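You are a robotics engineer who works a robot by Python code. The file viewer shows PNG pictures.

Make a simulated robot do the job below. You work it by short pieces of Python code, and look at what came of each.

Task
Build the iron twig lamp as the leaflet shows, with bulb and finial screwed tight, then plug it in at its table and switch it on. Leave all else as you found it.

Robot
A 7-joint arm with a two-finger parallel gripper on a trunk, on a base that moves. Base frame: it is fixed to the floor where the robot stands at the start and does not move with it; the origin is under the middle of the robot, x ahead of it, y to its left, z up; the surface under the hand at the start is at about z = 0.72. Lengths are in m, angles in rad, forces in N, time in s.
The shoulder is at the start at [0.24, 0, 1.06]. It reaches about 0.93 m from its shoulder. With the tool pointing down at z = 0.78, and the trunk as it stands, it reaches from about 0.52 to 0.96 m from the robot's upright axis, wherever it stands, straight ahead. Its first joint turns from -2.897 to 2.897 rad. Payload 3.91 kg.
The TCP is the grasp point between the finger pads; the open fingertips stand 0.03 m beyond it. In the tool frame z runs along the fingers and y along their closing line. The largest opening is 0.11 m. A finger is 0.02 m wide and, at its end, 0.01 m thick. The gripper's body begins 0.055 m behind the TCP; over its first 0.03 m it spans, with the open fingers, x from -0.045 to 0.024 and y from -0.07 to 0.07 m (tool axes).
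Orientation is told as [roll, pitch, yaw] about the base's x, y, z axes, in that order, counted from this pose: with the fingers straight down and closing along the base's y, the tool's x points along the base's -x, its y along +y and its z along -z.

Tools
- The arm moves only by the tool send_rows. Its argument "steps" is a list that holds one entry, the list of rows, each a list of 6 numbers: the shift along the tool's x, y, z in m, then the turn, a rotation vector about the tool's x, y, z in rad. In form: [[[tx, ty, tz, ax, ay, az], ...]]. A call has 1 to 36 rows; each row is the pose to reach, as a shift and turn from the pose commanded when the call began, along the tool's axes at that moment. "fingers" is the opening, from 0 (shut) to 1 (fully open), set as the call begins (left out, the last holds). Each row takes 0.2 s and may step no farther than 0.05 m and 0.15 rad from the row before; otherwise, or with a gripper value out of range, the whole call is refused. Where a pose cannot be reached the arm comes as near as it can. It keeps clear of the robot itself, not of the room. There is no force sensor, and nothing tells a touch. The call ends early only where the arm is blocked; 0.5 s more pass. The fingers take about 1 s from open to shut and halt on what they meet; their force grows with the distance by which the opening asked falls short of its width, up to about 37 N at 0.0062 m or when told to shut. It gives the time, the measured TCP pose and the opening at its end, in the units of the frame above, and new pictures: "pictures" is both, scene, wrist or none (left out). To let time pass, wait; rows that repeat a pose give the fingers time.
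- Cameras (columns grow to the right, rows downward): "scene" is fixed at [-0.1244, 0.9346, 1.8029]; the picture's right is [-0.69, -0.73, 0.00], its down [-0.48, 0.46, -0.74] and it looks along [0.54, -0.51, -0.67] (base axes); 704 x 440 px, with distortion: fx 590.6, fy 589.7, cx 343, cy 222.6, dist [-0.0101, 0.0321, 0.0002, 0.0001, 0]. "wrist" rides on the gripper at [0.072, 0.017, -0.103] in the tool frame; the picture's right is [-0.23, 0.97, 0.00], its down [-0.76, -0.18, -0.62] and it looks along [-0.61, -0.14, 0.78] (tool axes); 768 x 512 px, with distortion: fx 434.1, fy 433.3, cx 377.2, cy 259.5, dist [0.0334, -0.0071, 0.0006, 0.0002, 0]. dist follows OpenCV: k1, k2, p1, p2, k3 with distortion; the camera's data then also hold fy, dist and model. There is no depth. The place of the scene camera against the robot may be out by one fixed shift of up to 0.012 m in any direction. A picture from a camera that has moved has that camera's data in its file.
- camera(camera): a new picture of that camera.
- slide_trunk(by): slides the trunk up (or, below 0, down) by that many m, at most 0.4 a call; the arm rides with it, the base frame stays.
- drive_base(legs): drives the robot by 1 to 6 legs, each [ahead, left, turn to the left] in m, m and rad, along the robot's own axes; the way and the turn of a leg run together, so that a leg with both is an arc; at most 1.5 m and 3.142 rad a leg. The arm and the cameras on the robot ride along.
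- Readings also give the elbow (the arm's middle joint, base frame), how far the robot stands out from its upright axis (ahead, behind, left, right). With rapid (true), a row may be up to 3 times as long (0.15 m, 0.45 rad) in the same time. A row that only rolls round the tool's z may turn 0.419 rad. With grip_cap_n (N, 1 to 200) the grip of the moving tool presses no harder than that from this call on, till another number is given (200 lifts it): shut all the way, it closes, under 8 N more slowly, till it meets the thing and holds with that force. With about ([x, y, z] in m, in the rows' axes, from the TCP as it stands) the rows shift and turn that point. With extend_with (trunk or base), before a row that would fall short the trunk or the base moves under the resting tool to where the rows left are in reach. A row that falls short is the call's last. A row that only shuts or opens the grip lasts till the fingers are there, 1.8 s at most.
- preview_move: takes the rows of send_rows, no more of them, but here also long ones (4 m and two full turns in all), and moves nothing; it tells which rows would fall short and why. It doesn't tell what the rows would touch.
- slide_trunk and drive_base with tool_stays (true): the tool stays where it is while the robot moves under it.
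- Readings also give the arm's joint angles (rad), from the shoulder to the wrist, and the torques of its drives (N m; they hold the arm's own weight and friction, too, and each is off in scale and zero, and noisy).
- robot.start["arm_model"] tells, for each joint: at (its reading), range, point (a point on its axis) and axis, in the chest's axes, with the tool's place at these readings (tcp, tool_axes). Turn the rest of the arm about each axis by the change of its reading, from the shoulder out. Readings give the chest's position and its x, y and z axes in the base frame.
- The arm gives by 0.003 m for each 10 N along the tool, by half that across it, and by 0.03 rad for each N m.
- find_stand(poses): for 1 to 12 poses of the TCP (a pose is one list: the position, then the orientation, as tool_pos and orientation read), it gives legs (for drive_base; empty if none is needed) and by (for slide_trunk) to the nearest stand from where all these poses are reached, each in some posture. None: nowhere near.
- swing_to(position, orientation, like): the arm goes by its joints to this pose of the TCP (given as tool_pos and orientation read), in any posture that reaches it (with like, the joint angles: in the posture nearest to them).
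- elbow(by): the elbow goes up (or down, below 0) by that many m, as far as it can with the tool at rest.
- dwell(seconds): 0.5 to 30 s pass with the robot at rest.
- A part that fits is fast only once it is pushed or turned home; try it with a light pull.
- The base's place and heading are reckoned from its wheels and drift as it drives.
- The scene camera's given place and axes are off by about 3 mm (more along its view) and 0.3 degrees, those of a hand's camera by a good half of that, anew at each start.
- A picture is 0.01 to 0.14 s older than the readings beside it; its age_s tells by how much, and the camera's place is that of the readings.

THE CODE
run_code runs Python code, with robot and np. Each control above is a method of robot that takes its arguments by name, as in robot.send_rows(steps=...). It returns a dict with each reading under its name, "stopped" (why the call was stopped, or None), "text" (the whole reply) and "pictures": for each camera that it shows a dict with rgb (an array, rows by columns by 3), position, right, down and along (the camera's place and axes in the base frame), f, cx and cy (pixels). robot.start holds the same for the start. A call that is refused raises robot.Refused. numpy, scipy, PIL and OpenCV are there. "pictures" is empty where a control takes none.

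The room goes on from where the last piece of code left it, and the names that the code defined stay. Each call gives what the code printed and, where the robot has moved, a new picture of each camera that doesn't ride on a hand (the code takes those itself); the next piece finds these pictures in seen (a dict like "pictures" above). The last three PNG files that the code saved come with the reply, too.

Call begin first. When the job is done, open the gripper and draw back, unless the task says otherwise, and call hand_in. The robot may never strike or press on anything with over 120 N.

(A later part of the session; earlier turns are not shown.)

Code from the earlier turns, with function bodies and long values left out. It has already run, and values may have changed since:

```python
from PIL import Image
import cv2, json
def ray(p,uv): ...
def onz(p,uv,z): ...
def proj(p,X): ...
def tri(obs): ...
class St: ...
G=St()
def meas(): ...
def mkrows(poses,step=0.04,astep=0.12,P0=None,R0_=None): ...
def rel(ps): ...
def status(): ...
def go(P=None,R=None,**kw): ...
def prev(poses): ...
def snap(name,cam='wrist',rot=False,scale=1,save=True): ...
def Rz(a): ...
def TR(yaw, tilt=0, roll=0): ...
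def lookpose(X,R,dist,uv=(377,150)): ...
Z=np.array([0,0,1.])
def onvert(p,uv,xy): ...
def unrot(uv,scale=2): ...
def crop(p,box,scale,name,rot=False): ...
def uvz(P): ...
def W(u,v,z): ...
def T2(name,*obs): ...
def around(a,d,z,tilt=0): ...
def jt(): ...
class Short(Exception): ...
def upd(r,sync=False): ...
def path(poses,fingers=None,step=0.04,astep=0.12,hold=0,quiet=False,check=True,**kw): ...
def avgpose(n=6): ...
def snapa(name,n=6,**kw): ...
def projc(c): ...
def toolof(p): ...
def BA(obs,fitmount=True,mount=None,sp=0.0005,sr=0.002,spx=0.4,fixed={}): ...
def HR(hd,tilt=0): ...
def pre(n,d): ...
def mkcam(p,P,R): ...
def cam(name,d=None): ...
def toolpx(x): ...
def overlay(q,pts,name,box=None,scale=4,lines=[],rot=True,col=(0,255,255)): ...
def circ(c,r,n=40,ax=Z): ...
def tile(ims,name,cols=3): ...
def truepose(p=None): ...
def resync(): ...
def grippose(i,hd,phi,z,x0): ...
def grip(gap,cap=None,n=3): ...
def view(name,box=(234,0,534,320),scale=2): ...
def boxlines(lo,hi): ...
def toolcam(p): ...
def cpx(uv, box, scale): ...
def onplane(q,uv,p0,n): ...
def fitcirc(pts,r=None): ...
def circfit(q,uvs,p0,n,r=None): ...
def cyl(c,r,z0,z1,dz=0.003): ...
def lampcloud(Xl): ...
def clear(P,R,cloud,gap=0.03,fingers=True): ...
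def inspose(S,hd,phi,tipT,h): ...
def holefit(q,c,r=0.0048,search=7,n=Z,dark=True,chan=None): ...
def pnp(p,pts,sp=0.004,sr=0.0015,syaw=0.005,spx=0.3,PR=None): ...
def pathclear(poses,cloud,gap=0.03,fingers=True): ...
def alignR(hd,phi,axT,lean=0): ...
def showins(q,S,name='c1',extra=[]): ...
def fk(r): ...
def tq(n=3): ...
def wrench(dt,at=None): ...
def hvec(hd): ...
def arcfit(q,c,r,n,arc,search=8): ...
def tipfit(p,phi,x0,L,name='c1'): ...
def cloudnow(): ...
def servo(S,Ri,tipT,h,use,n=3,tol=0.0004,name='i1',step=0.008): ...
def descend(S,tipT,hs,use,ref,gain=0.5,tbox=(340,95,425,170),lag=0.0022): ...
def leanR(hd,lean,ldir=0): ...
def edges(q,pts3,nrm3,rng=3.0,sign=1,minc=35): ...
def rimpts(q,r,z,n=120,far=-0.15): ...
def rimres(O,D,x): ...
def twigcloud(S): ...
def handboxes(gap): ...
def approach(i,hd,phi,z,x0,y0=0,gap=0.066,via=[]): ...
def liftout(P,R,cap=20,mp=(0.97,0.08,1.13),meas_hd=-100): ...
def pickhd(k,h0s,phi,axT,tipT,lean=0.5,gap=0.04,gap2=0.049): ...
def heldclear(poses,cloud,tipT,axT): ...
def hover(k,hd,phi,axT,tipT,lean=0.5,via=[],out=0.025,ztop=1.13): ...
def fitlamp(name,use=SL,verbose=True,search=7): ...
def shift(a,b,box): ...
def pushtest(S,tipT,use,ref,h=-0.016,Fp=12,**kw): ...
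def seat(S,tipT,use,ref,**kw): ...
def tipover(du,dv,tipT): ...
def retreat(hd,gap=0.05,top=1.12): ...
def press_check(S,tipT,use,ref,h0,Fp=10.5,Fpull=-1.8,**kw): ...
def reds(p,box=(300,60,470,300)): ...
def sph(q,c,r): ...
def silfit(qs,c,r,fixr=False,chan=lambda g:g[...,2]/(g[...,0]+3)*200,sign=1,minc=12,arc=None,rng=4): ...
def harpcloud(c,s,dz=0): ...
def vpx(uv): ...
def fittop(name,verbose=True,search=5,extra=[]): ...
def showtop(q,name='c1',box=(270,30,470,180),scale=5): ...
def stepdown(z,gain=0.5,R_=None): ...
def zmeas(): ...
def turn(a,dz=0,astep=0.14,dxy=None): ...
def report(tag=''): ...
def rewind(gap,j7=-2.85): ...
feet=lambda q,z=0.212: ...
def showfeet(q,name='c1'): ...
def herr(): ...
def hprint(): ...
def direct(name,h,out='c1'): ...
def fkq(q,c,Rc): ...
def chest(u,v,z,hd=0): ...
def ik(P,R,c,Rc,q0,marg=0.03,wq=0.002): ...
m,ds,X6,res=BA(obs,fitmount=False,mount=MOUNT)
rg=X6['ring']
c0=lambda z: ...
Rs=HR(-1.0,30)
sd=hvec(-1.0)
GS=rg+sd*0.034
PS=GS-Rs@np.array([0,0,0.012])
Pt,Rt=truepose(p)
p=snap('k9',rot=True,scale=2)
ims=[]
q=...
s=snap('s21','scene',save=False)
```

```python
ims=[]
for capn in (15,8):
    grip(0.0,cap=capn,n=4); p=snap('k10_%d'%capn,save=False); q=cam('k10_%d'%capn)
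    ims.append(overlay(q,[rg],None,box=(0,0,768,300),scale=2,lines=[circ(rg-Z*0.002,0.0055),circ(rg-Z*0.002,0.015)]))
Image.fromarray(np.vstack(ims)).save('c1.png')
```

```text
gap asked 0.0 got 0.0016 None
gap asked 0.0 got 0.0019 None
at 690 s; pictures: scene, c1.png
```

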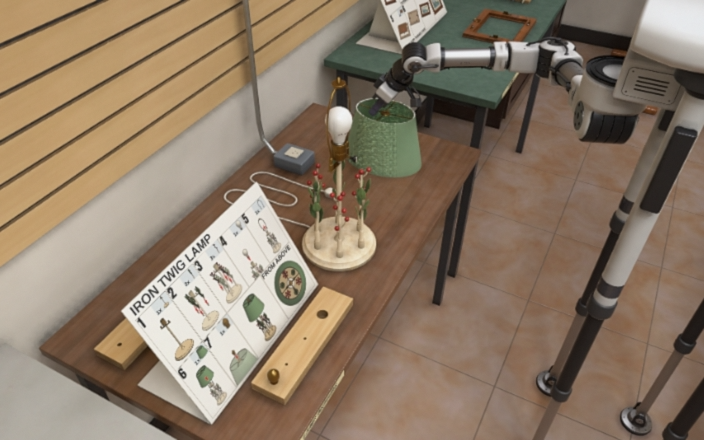

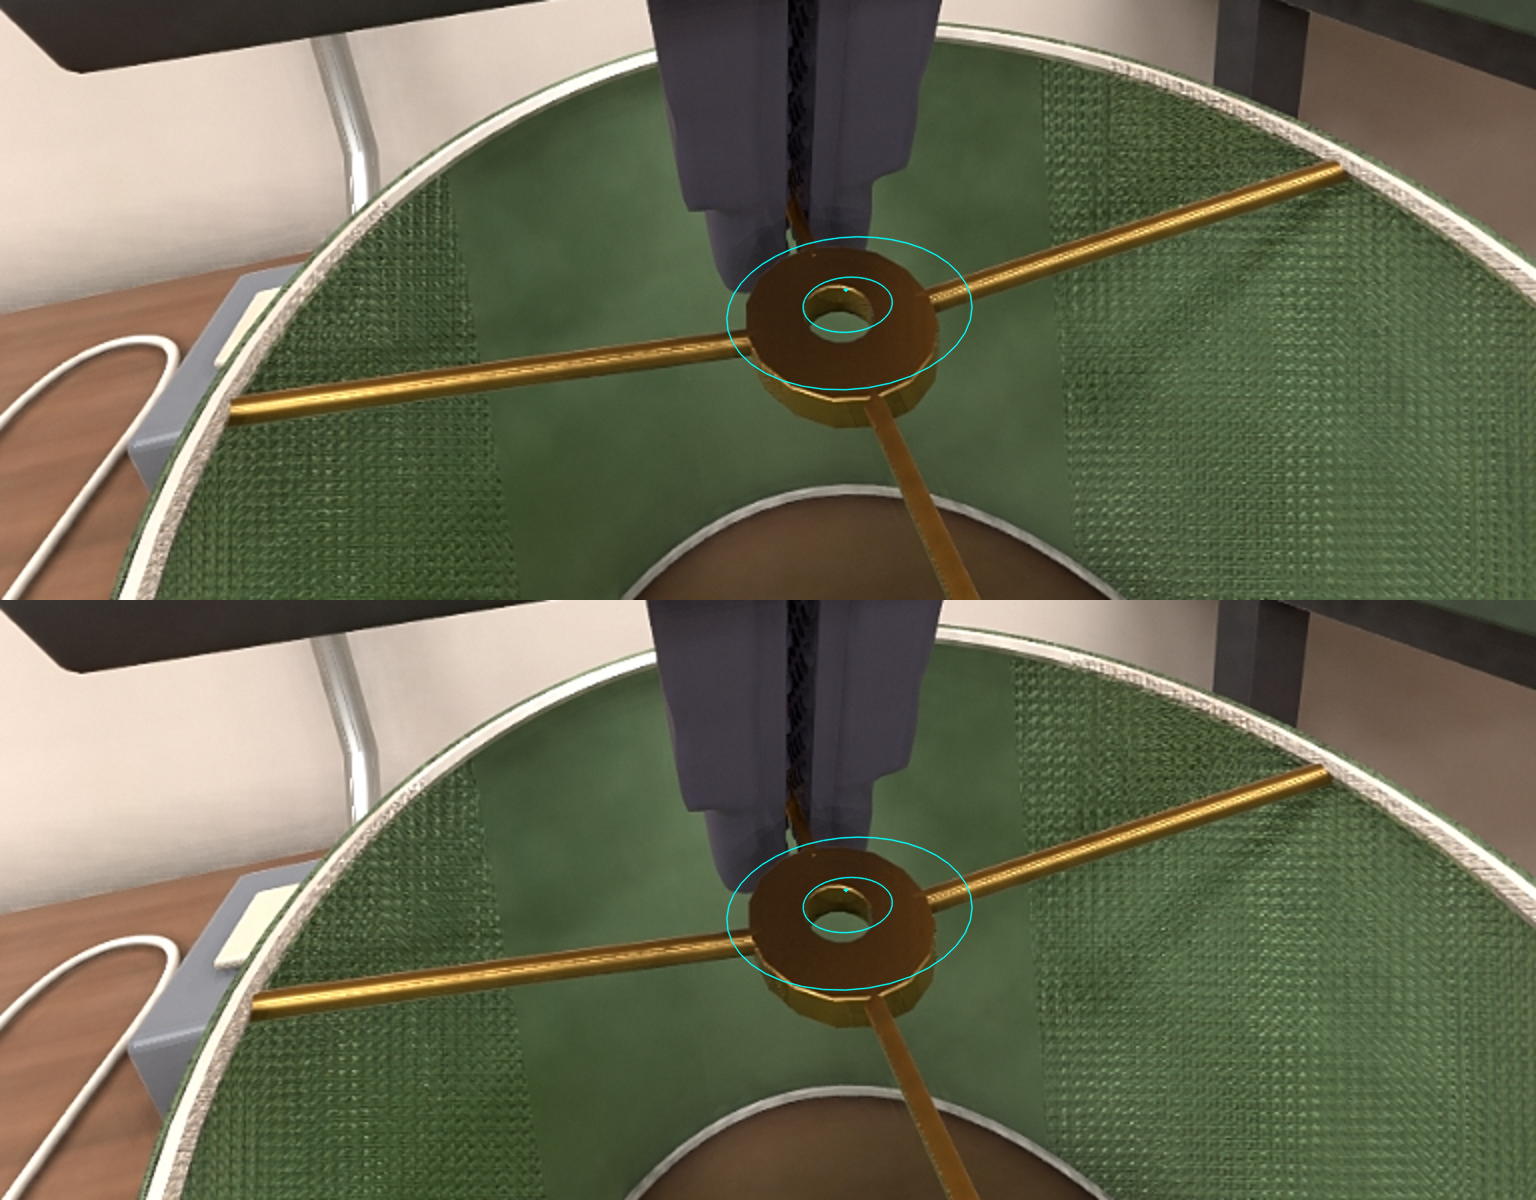

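```python
grip(0.014,n=4); p=snap('k11',save=False); q=cam('k11')
a=overlay(q,[rg],None,box=(0,0,768,300),scale=2,lines=[circ(rg-Z*0.002,0.0055),circ(rg-Z*0.002,0.015)])
upd(robot.dwell(seconds=2)); p=snap('k12',save=False); q=cam('k12')
b=overlay(q,[rg],None,box=(0,0,768,300),scale=2,lines=[circ(rg-Z*0.002,0.0055),circ(rg-Z*0.002,0.015)])
Image.fromarray(np.vstack([a,b])).save('c1.png')
```

```text
gap asked 0.014 got 0.0141 None
at 693 s; pictures: scene, c1.png
```

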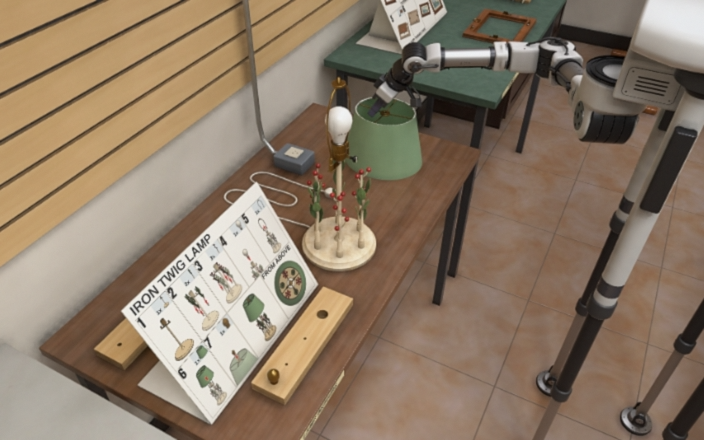

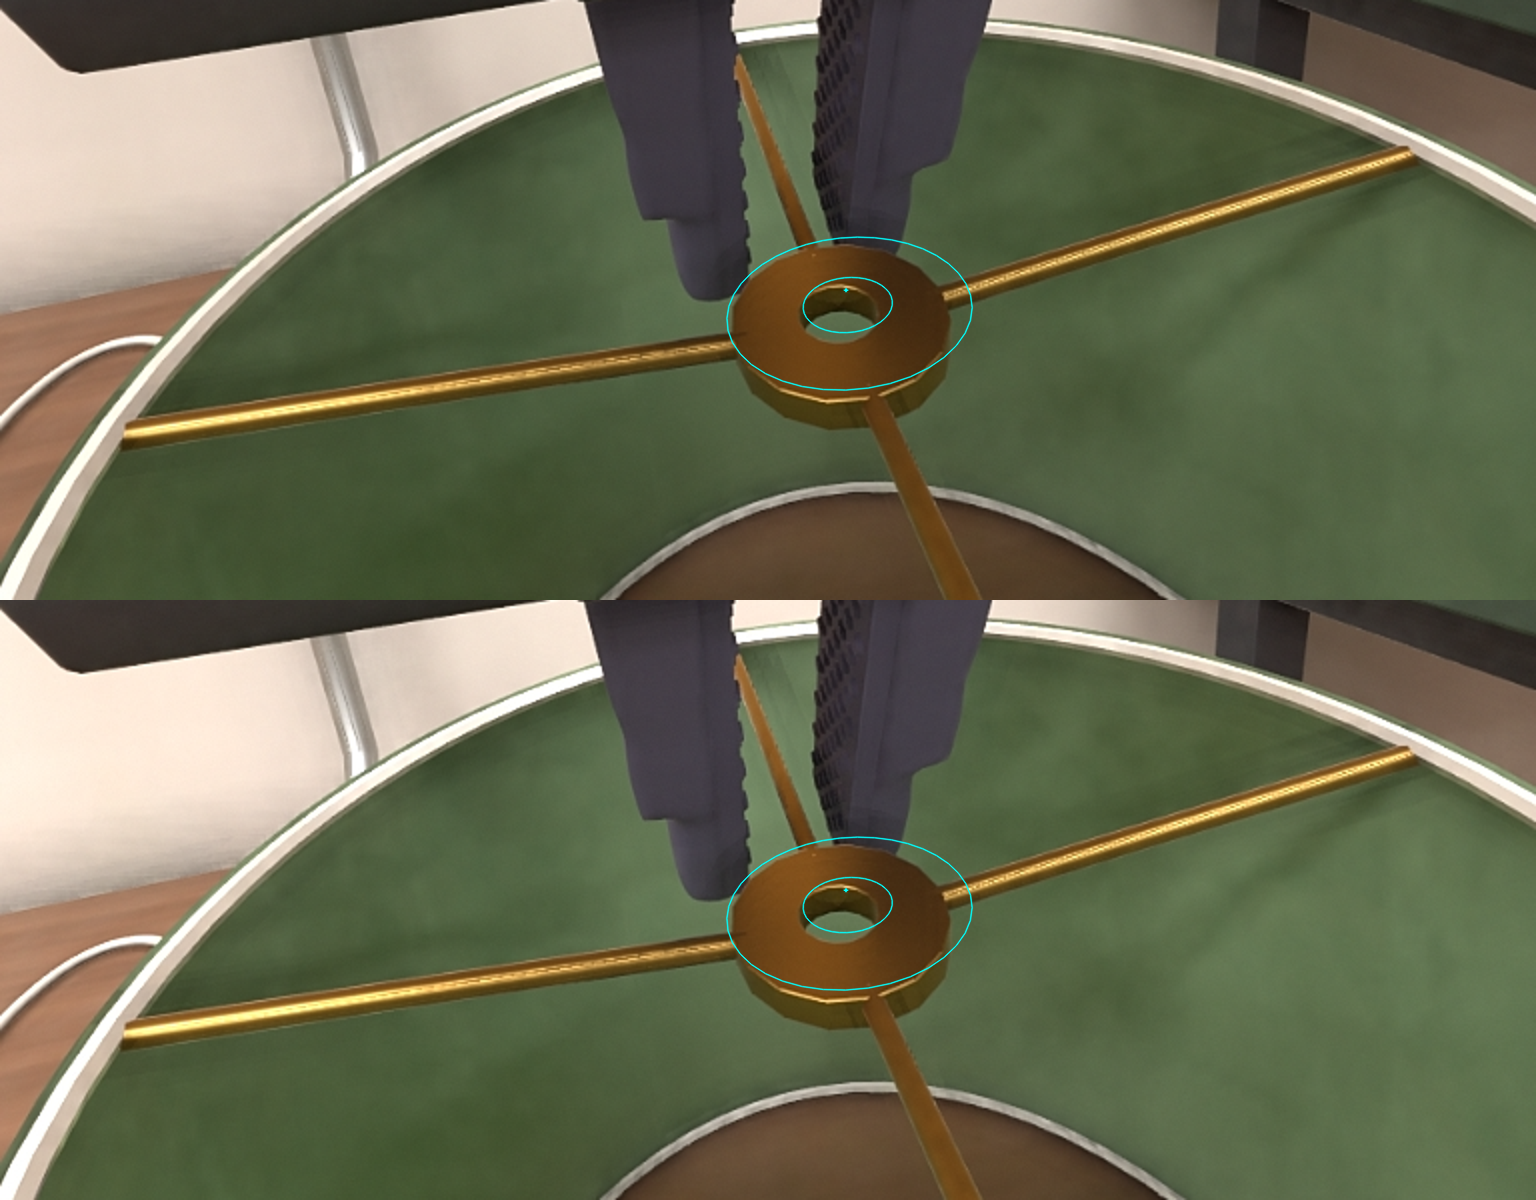

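```python
upd(robot.dwell(seconds=20)); p=snap('k13',save=False); q=cam('k13')
a=overlay(cam('k8'),[rg],None,box=(0,0,768,300),scale=2,lines=[circ(rg-Z*0.002,0.0055),circ(rg-Z*0.002,0.015)])
b=overlay(q,[rg],None,box=(0,0,768,300),scale=2,lines=[circ(rg-Z*0.002,0.0055),circ(rg-Z*0.002,0.015)])
Image.fromarray(np.vstack([a,b])).save('c1.png')
print(G.r['text'])
```

```text
time: 713.4
tool_pos: [0.9198, -0.1862, 0.8932]
orientation: [0.002, -0.524, 0.312]
finger_gap: 0.0141
joint angles: [1.196, 1.438, -1.623, 1.627, -1.96, 1.059, -2.613]
joint torques: [0.33, 21.18, 12.24, 1.36, -0.13, -0.32, 0.0]
elbow: [0.538, -0.4453, 1.093]
trunk travel left (down, up): [-0.655, 0.027]
robot x, y, heading: [0.0563, -0.2705, 0.331]
stands out: [0.871, 0.34, 0.34, 0.386]
chest position: [0.1863, -0.2283, 1.1414]
chest axes: [[0.9457, 0.325, 0.0], [-0.325, 0.9457, 0.0], [0.0, 0.0, 1.0]]
at 713 s; pictures: scene, c1.png
```

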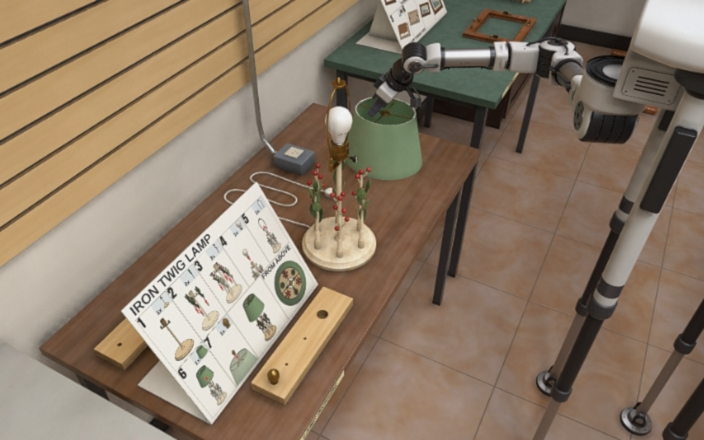

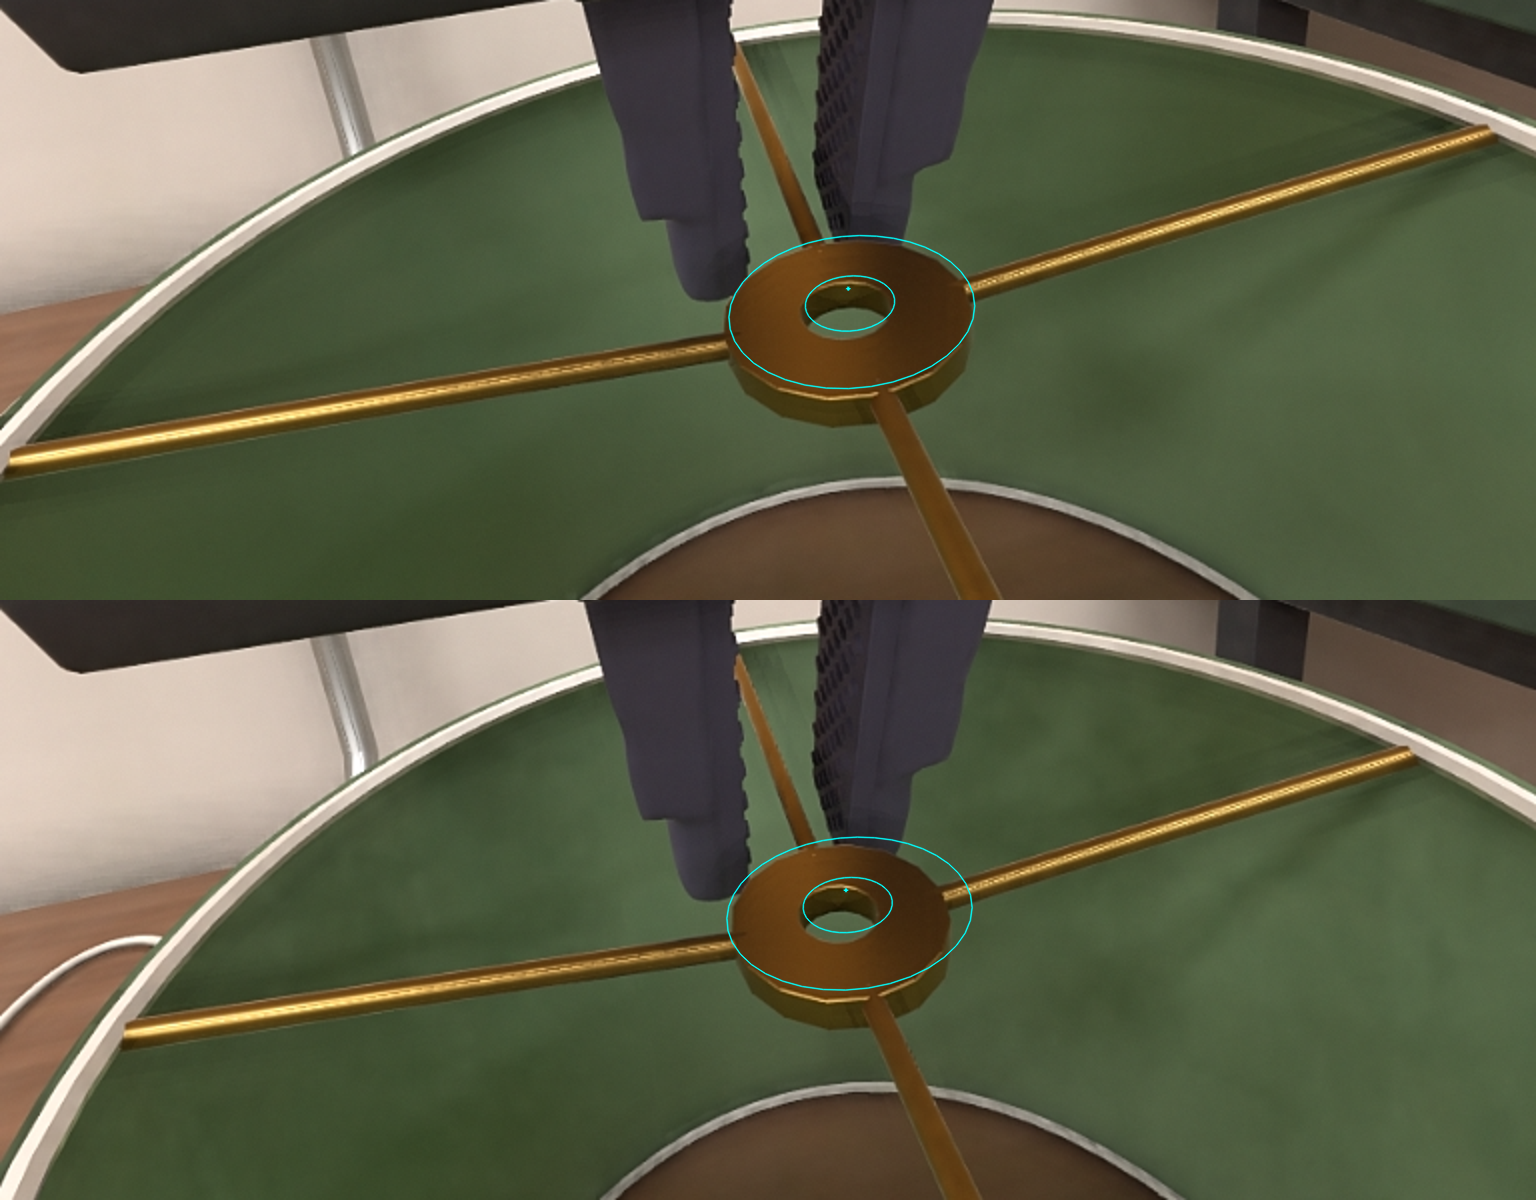

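```python
def ringw(name):
    a=G.pics[name]['rgb'].astype(float); 
    m=((a[...,0]>a[...,1]*1.08)&(a[...,2]<a[...,1]*0.62)).astype(np.uint8); m[230:]=0
    n,lab,st,_=cv2.connectedComponentsWithStats(m); k=1+np.argmax(st[1:,2]); return st[k][0],st[k][0]+st[k][2],st[k][2]
for n in ('k8','k9','k10_15','k10_8','k11','k13'): print(n,ringw(n))
grip(0.006,cap=8,n=3)
grip(0.0026,n=4); snap('k14',save=False); print(ringw('k14'))
upd(robot.dwell(seconds=1)); snap('k15',rot=True,scale=2); print(ringw('k15'),G.r['finger_gap'])
```

```text
k8 (np.int32(19), np.int32(766), np.int32(747))
k9 (np.int32(84), np.int32(669), np.int32(585))
k10_15 (np.int32(94), np.int32(654), np.int32(560))
k10_8 (np.int32(102), np.int32(643), np.int32(541))
k11 (np.int32(58), np.int32(708), np.int32(650))
k13 (np.int32(58), np.int32(708), np.int32(650))
gap asked 0.006 got 0.0079 None
gap asked 0.0026 got 0.0029 None
(np.int32(35), np.int32(746), np.int32(711))
(np.int32(35), np.int32(746), np.int32(711)) 0.0029
at 717 s; pictures: scene, k15.png
```

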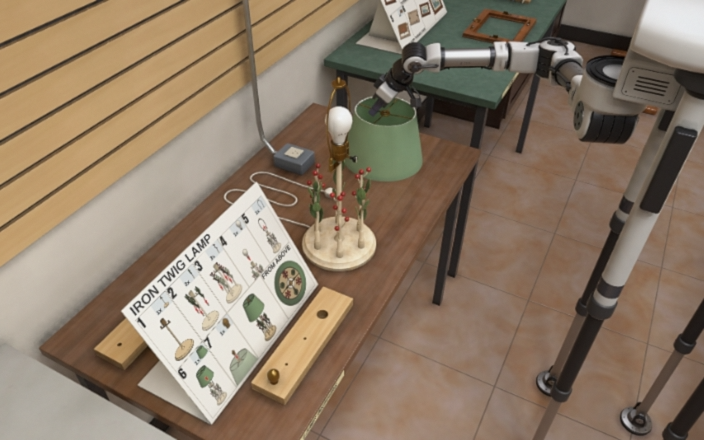

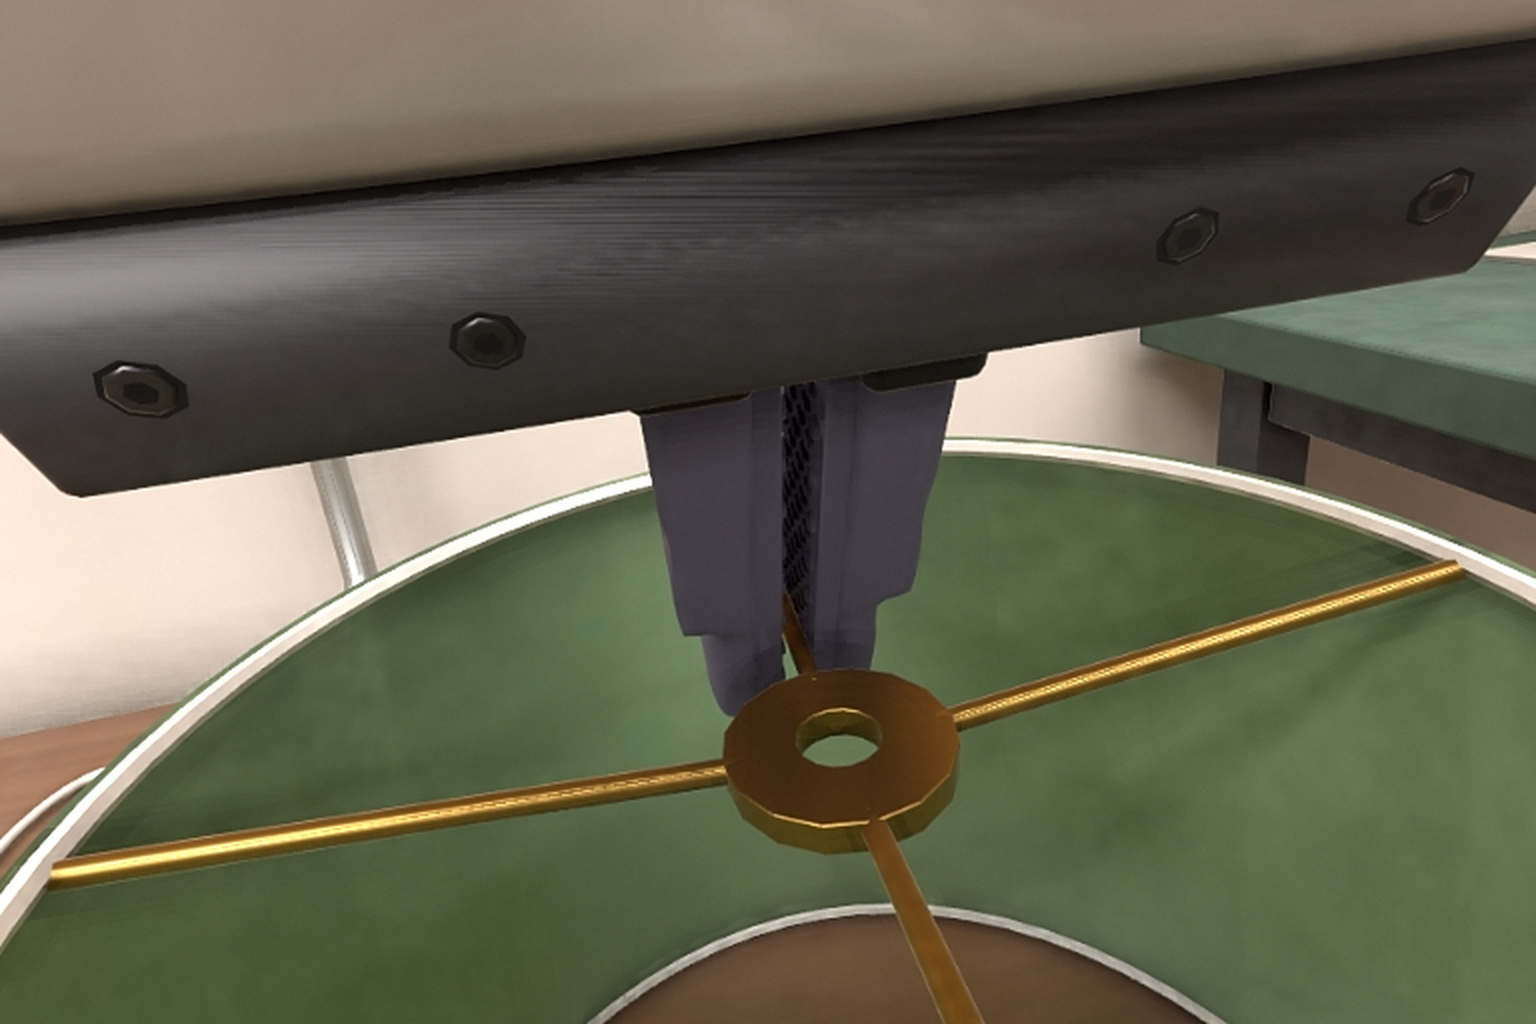

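```python
for i in range(3):
    go(hold=4,quiet=True); snap('k16',save=False); print(ringw('k16'),G.r['finger_gap'])
```

```text
(np.int32(35), np.int32(745), np.int32(710)) 0.0029
(np.int32(35), np.int32(745), np.int32(710)) 0.0029
(np.int32(35), np.int32(744), np.int32(709)) 0.0029
at 721 s; pictures: scene
```

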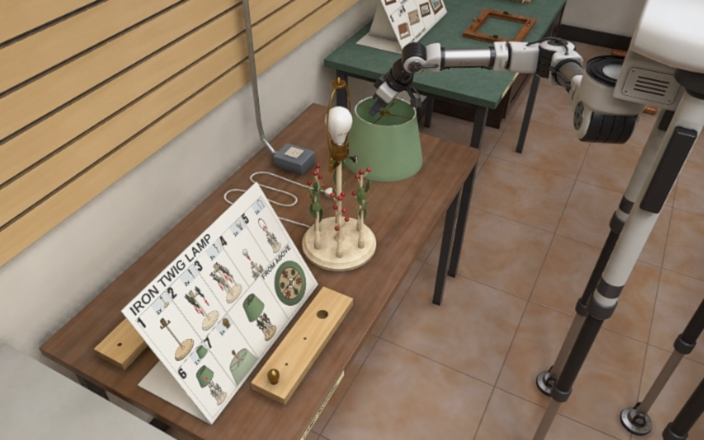

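```python
G.t0=tq(2)
grip(0.0,cap=12,n=5); snap('k17',save=False); print(ringw('k17'))
go(G.P+Z*0.012,step=0.002,hold=3); print(wrench(tq(3)-G.t0)); snap('k18',save=False); print(ringw('k18'))
ims=[overlay(cam(n),[],None,box=(0,0,768,300),scale=2) for n in ('k17','k18')]
Image.fromarray(np.vstack(ims)).save('c1.png')
```

```text
gap asked 0.0 got 0.0021 None
(np.int32(77), np.int32(680), np.int32(603))
t=724.6 pos [ 0.9203 -0.1868  0.9052] ori [ 0.002 -0.526  0.312] gap 0.0018 err mm [-0.5  0.9  0.4] aerr [ 0.002 -0.002  0.001] stop None
[-0.78  0.01 -1.64  0.   -0.23 -0.  ]
(np.int32(105), np.int32(638), np.int32(533))
at 726 s; pictures: scene, c1.png
```

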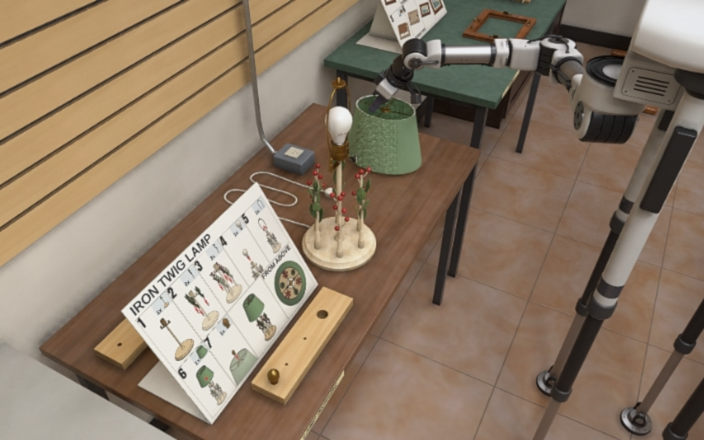

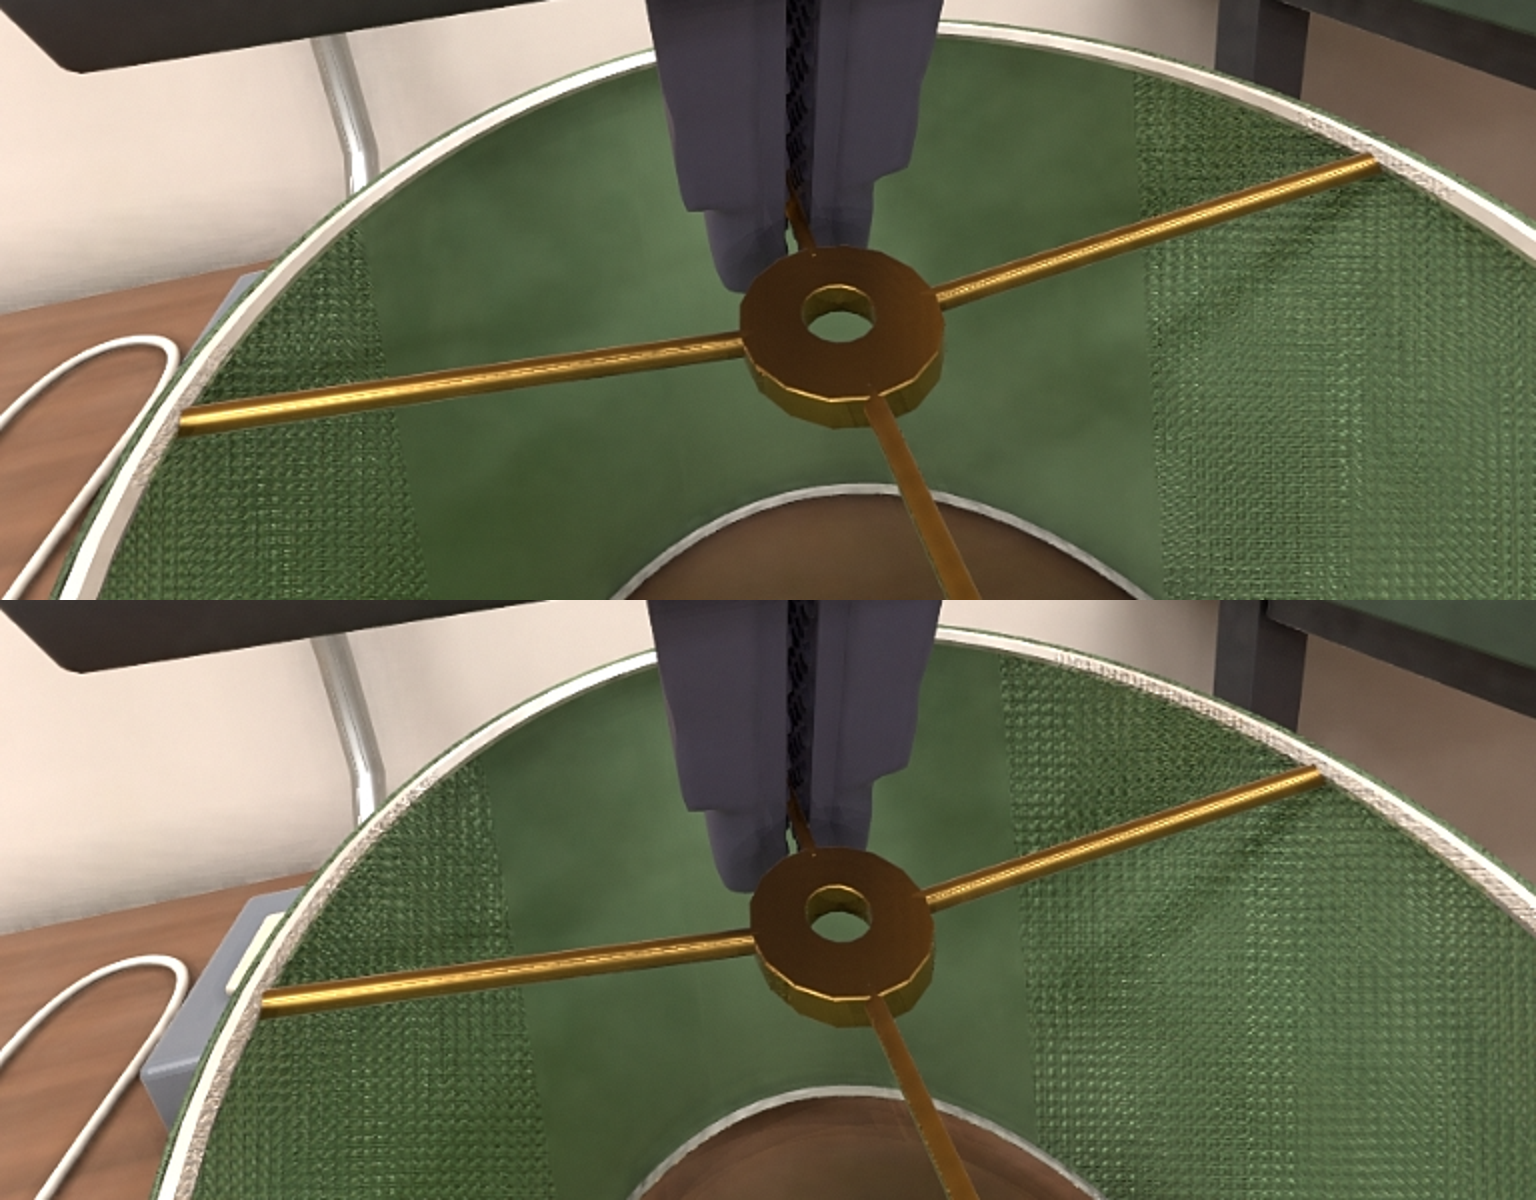

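```python
RINGT=G.R.T@(rg-Z*0.0025-(PS-Z*0.001)); print(RINGT)
ps=[(np.r_[G.P[:2],1.0],Rs),(W(0.77,-0.475,1.41),Rs)]
t=prev(ps)['text']
if t.startswith('every'):
    path(ps,step=0.018); jt(); snap('k19',rot=True,scale=1.5); print(ringw('k19'))
```

```text
[ 0.0304  0.     -0.0034]
every row is in reach
t=731.8 pos [ 0.8828 -0.2009  1.4102] ori [ 0.003 -0.527  0.313] gap 0.0017 err mm [ 0.6 -0.2  0.2] aerr [ 0.004 -0.002  0.003] stop None
q [ 0.956  2.142 -1.066  0.927 -1.436  1.761 -2.962] elbow uvz [ 0.396  -0.4981  1.3492] roll room [5.934, 0.0]
(np.int32(108), np.int32(633), np.int32(525))
at 732 s; pictures: scene, k19.png
```

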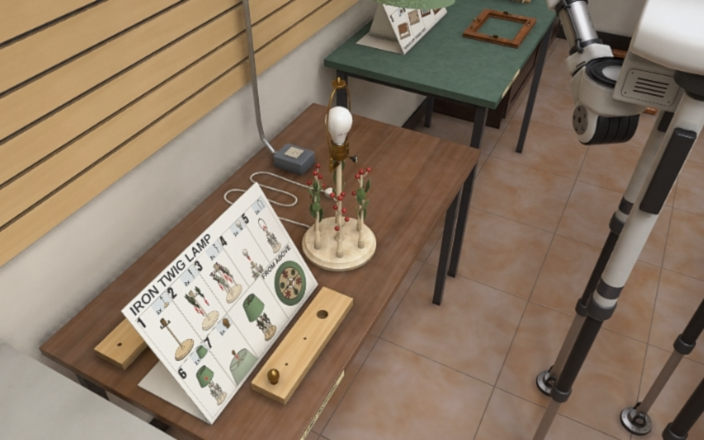

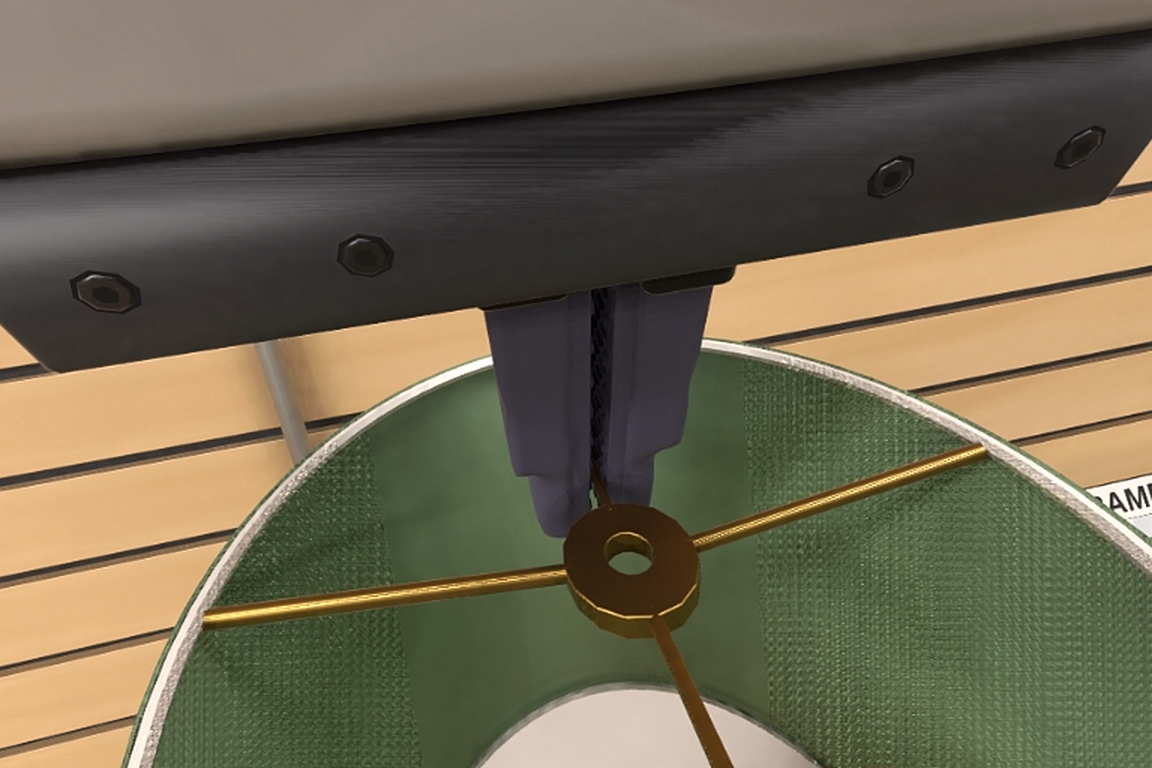

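```python
go(W(0.75,-0.25,1.41),Rs,step=0.018); jt()
r=upd(robot.drive_base(legs=[[0,0.2,0]],tool_stays=True)); print(r['robot x, y, heading'],r['stopped']); resync(); print(uvz(G.P)); jt()
STUD=W(0.7197,-0.0608,1.2035)
PT=np.r_[(STUD-Rs@RINGT)[:2],1.41]
t=prev([(PT,Rs),(PT-Z*0.2,Rs)])['text']
if t.startswith('every'):
    go(PT,Rs,step=0.015); jt(); snap('k20',rot=True,scale=1.5)
s=snap('s22','scene',scale=2)
```

```text
t=734.8 pos [0.7884 0.0062 1.411 ] ori [ 0.003 -0.526  0.314] gap 0.0017 err mm [-2.1  0.4  1. ] aerr [ 0.003 -0.001  0.004] stop None
q [ 0.705  2.171 -1.018  1.22  -1.485  1.836 -2.45 ] elbow uvz [ 0.4443 -0.4414  1.3595] roll room [5.411, -0.524]
[-0.0118, -0.0809, 0.333] None
[ 0.75   -0.2489  1.4095]
q [ 0.977  2.077 -0.927  1.084 -1.517  1.836 -2.845] elbow uvz [ 0.3984 -0.31    1.3329] roll room None
every row is in reach
t=742.6 pos [0.7251 0.1842 1.4112] ori [ 0.004 -0.526  0.312] gap 0.0017 err mm [-2.3  0.6  1.2] aerr [ 0.004 -0.001  0.002] stop None
q [ 0.731  2.162 -0.998  1.225 -1.485  1.843 -2.468] elbow uvz [ 0.4377 -0.2415  1.3563] roll room [5.411, -0.524]
at 743 s; pictures: scene, k20.png, s22.png
```

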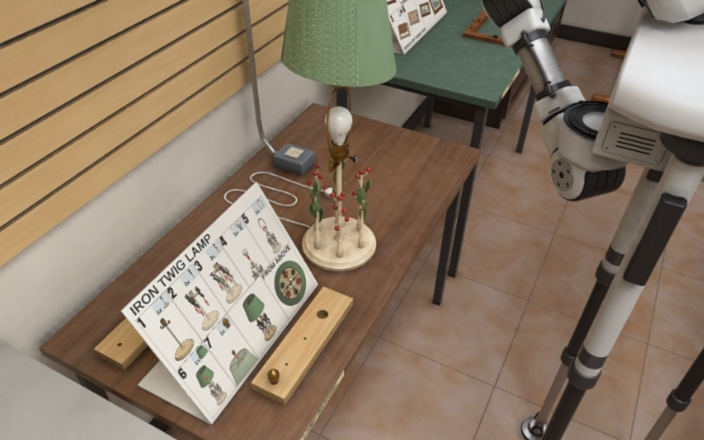

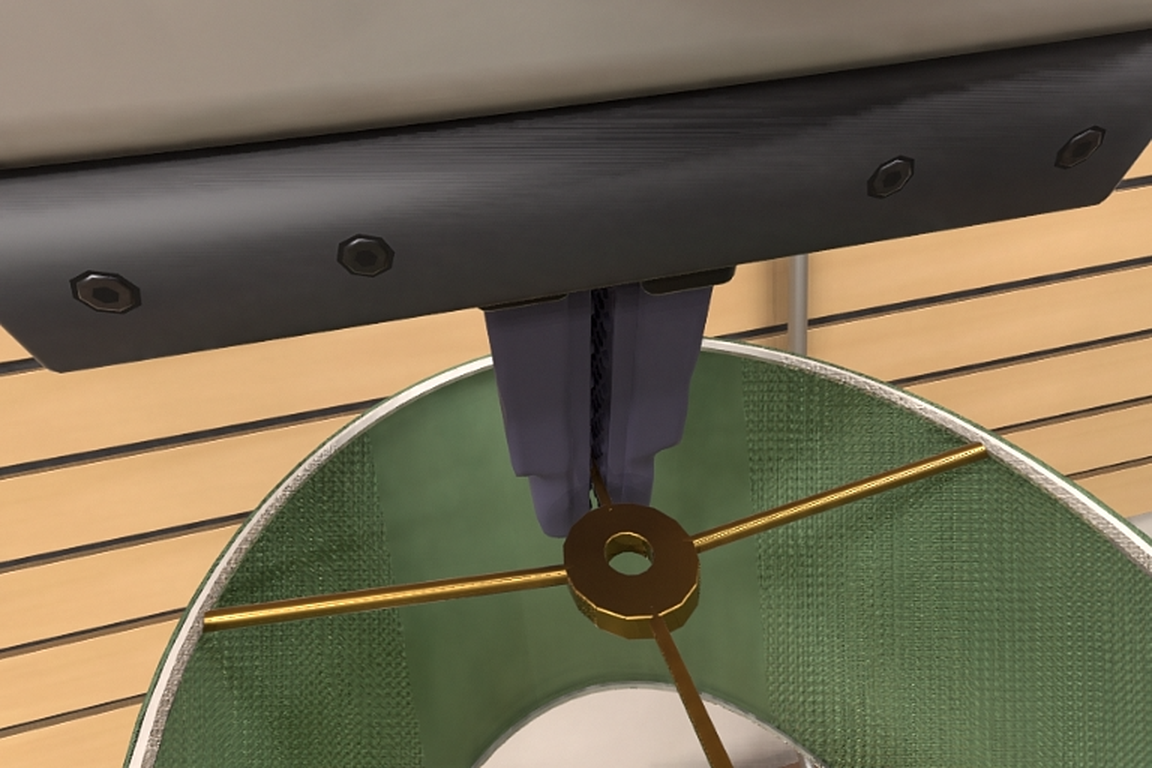

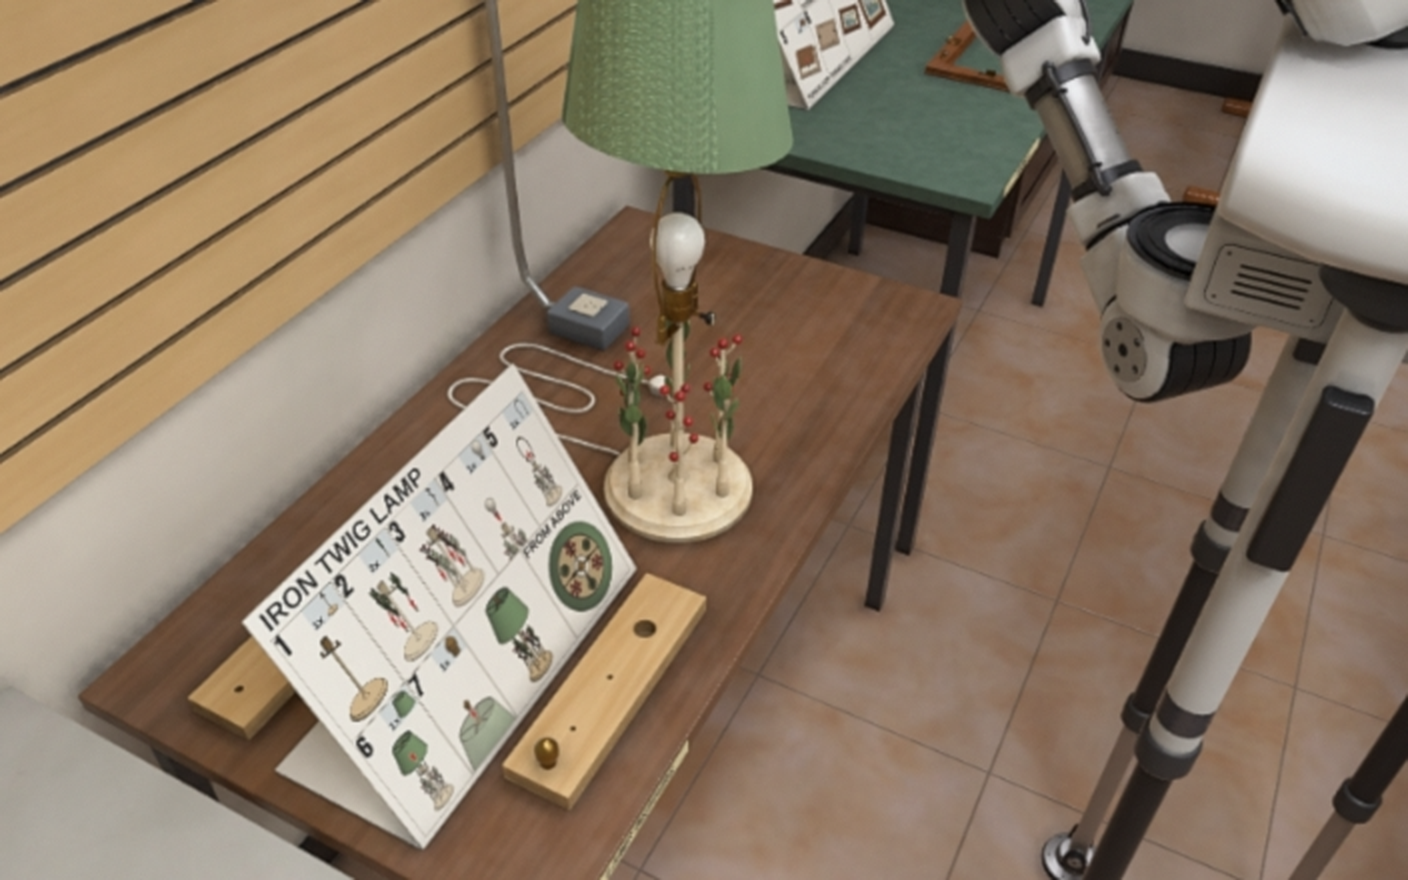

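```python
print((Rs@RINGT)[2])
go(np.r_[PT[:2],1.25],Rs,step=0.012,hold=1); p=snap('k21',save=False)
go(np.r_[PT[:2],1.236],Rs,step=0.006,hold=1); jt(); p=snap('k22',save=False)
ims=[]
for n in ('k21','k22'):
    q=cam(n); ims.append(overlay(q,[STUD,q['TP']+q['TRm']@RINGT],None,box=(260,0,420,200),scale=5,lines=[circ(STUD,0.003),circ(STUD-Z*0.013,0.015)]))
Image.fromarray(np.hstack(ims)).save('c1.png')
```

```text
-0.012206300224363975
t=746.0 pos [0.7267 0.1845 1.2499] ori [-0.003 -0.519  0.314] gap 0.0017 err mm [-0.7  0.9 -0.1] aerr [-0.004  0.004  0.001] stop None
t=747.3 pos [0.7259 0.1855 1.2387] ori [-0.003 -0.521  0.314] gap 0.0017 err mm [-1.5  1.9  2.7] aerr [-0.003  0.002  0.001] stop None
q [ 0.894  1.883 -1.098  1.735 -1.595  1.656 -2.231] elbow uvz [ 0.4386 -0.3168  1.2645] roll room [5.236, -0.698]
at 747 s; pictures: scene, c1.png
```

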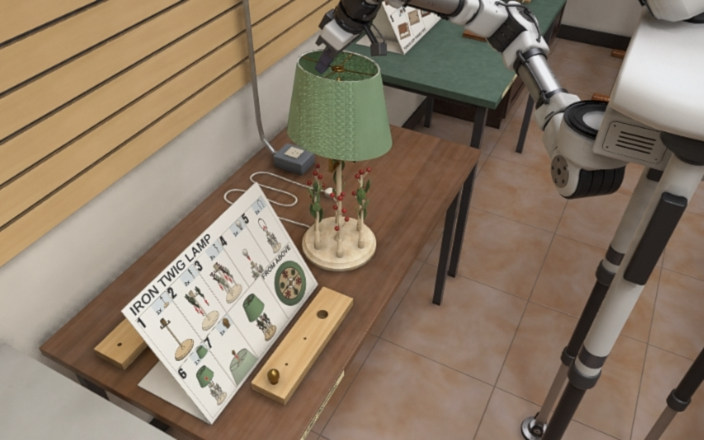

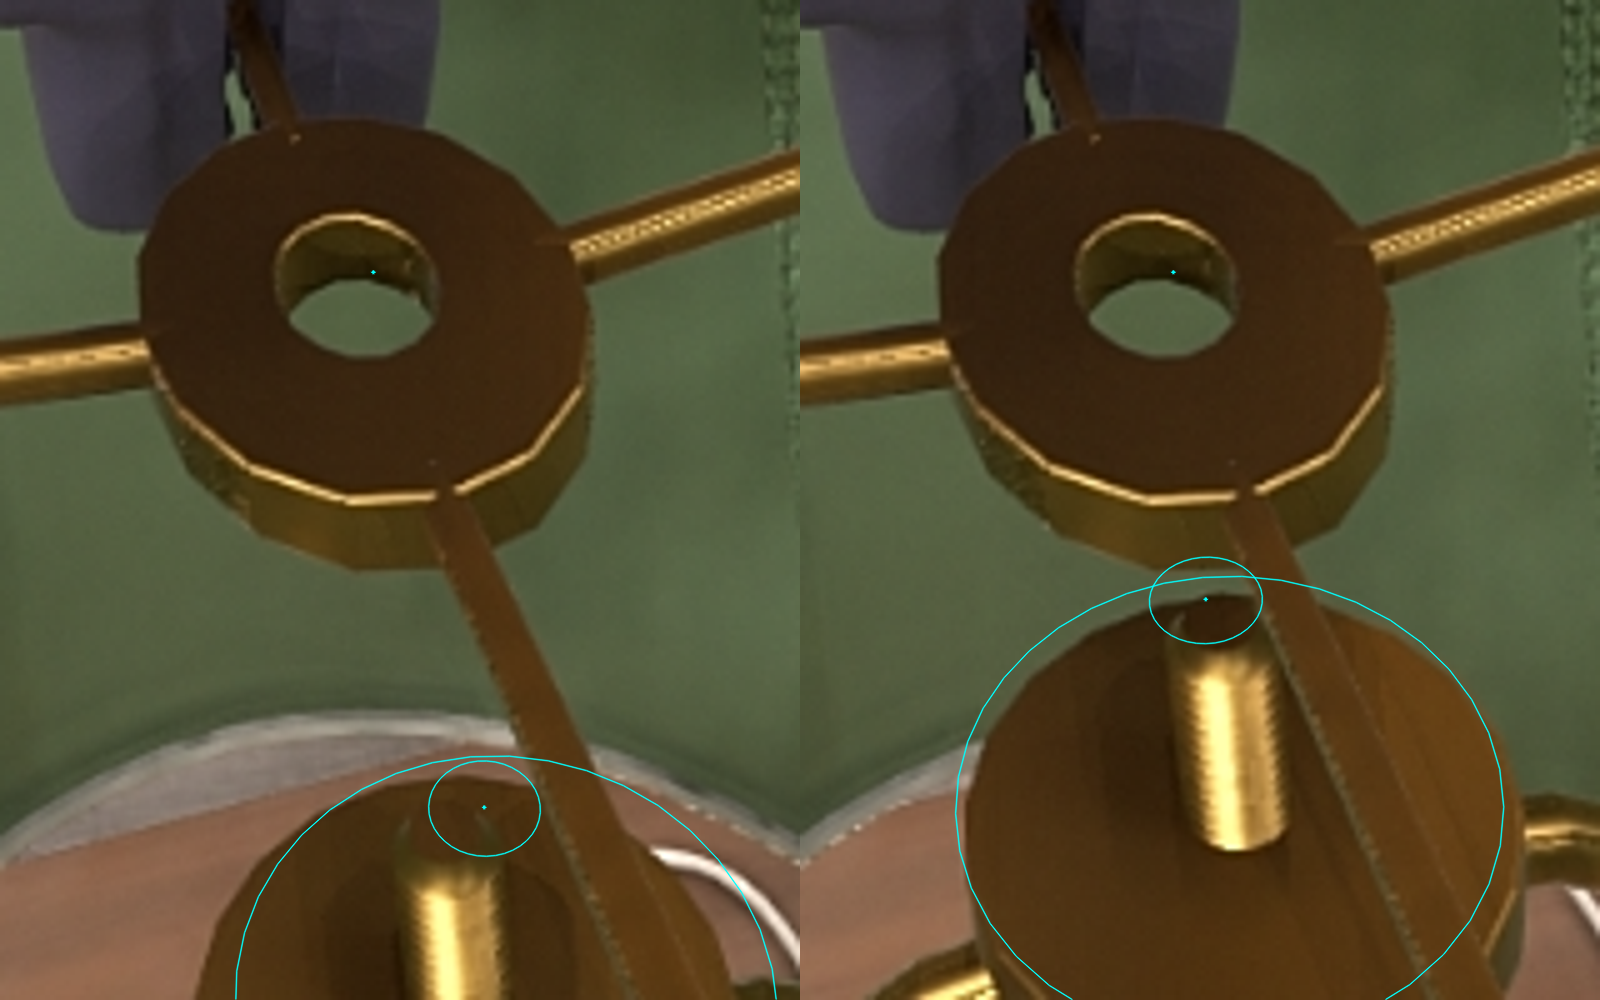

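```python
go(hold=2); p=snap('k23',save=False)
def edgefit(q,c,r,n=Z,search=3,chan=None,sign=1,ang=None):
    uv,sc_,rms,lo=holefit(q,c,r=r,search=search,n=n,dark=sign>0,chan=chan); return uv,sc_,rms
# ring outline fit in unsquashed views
ims=[]
for n in ('k6','k7','k8'):
    q=cam(n); u=proj(q,[rg-Z*0.0015])[0].round().astype(int)
    ims.append(np.array(Image.fromarray(q['rgb']).crop((u[0]-35,u[1]-35,u[0]+35,u[1]+35)).resize((490,490),Image.BICUBIC))); print(n,u-35)
Image.fromarray(np.hstack(ims)).save('c2.png')
q=cam('k23'); overlay(q,[STUD,q['TP']+q['TRm']@RINGT],'c1',box=(260,0,420,200),scale=6,lines=[circ(STUD,0.003),circ(STUD-Z*0.013,0.015),circ(STUD-Z*0.013,0.003)]); print(uvz(q['TP']),uvz(truepose(p)[0]))
```

```text
t=748.7 pos [0.7257 0.185  1.2388] ori [-0.003 -0.521  0.314] gap 0.0017 err mm [-1.7  1.4  2.8] aerr [-0.003  0.002  0.001] stop None
k6 [372  61]
k7 [297  17]
k8 [308 115]
[ 0.7468 -0.0604  1.2389] [ 0.7473 -0.0605  1.2387]
at 749 s; pictures: scene, c2.png, c1.png
```

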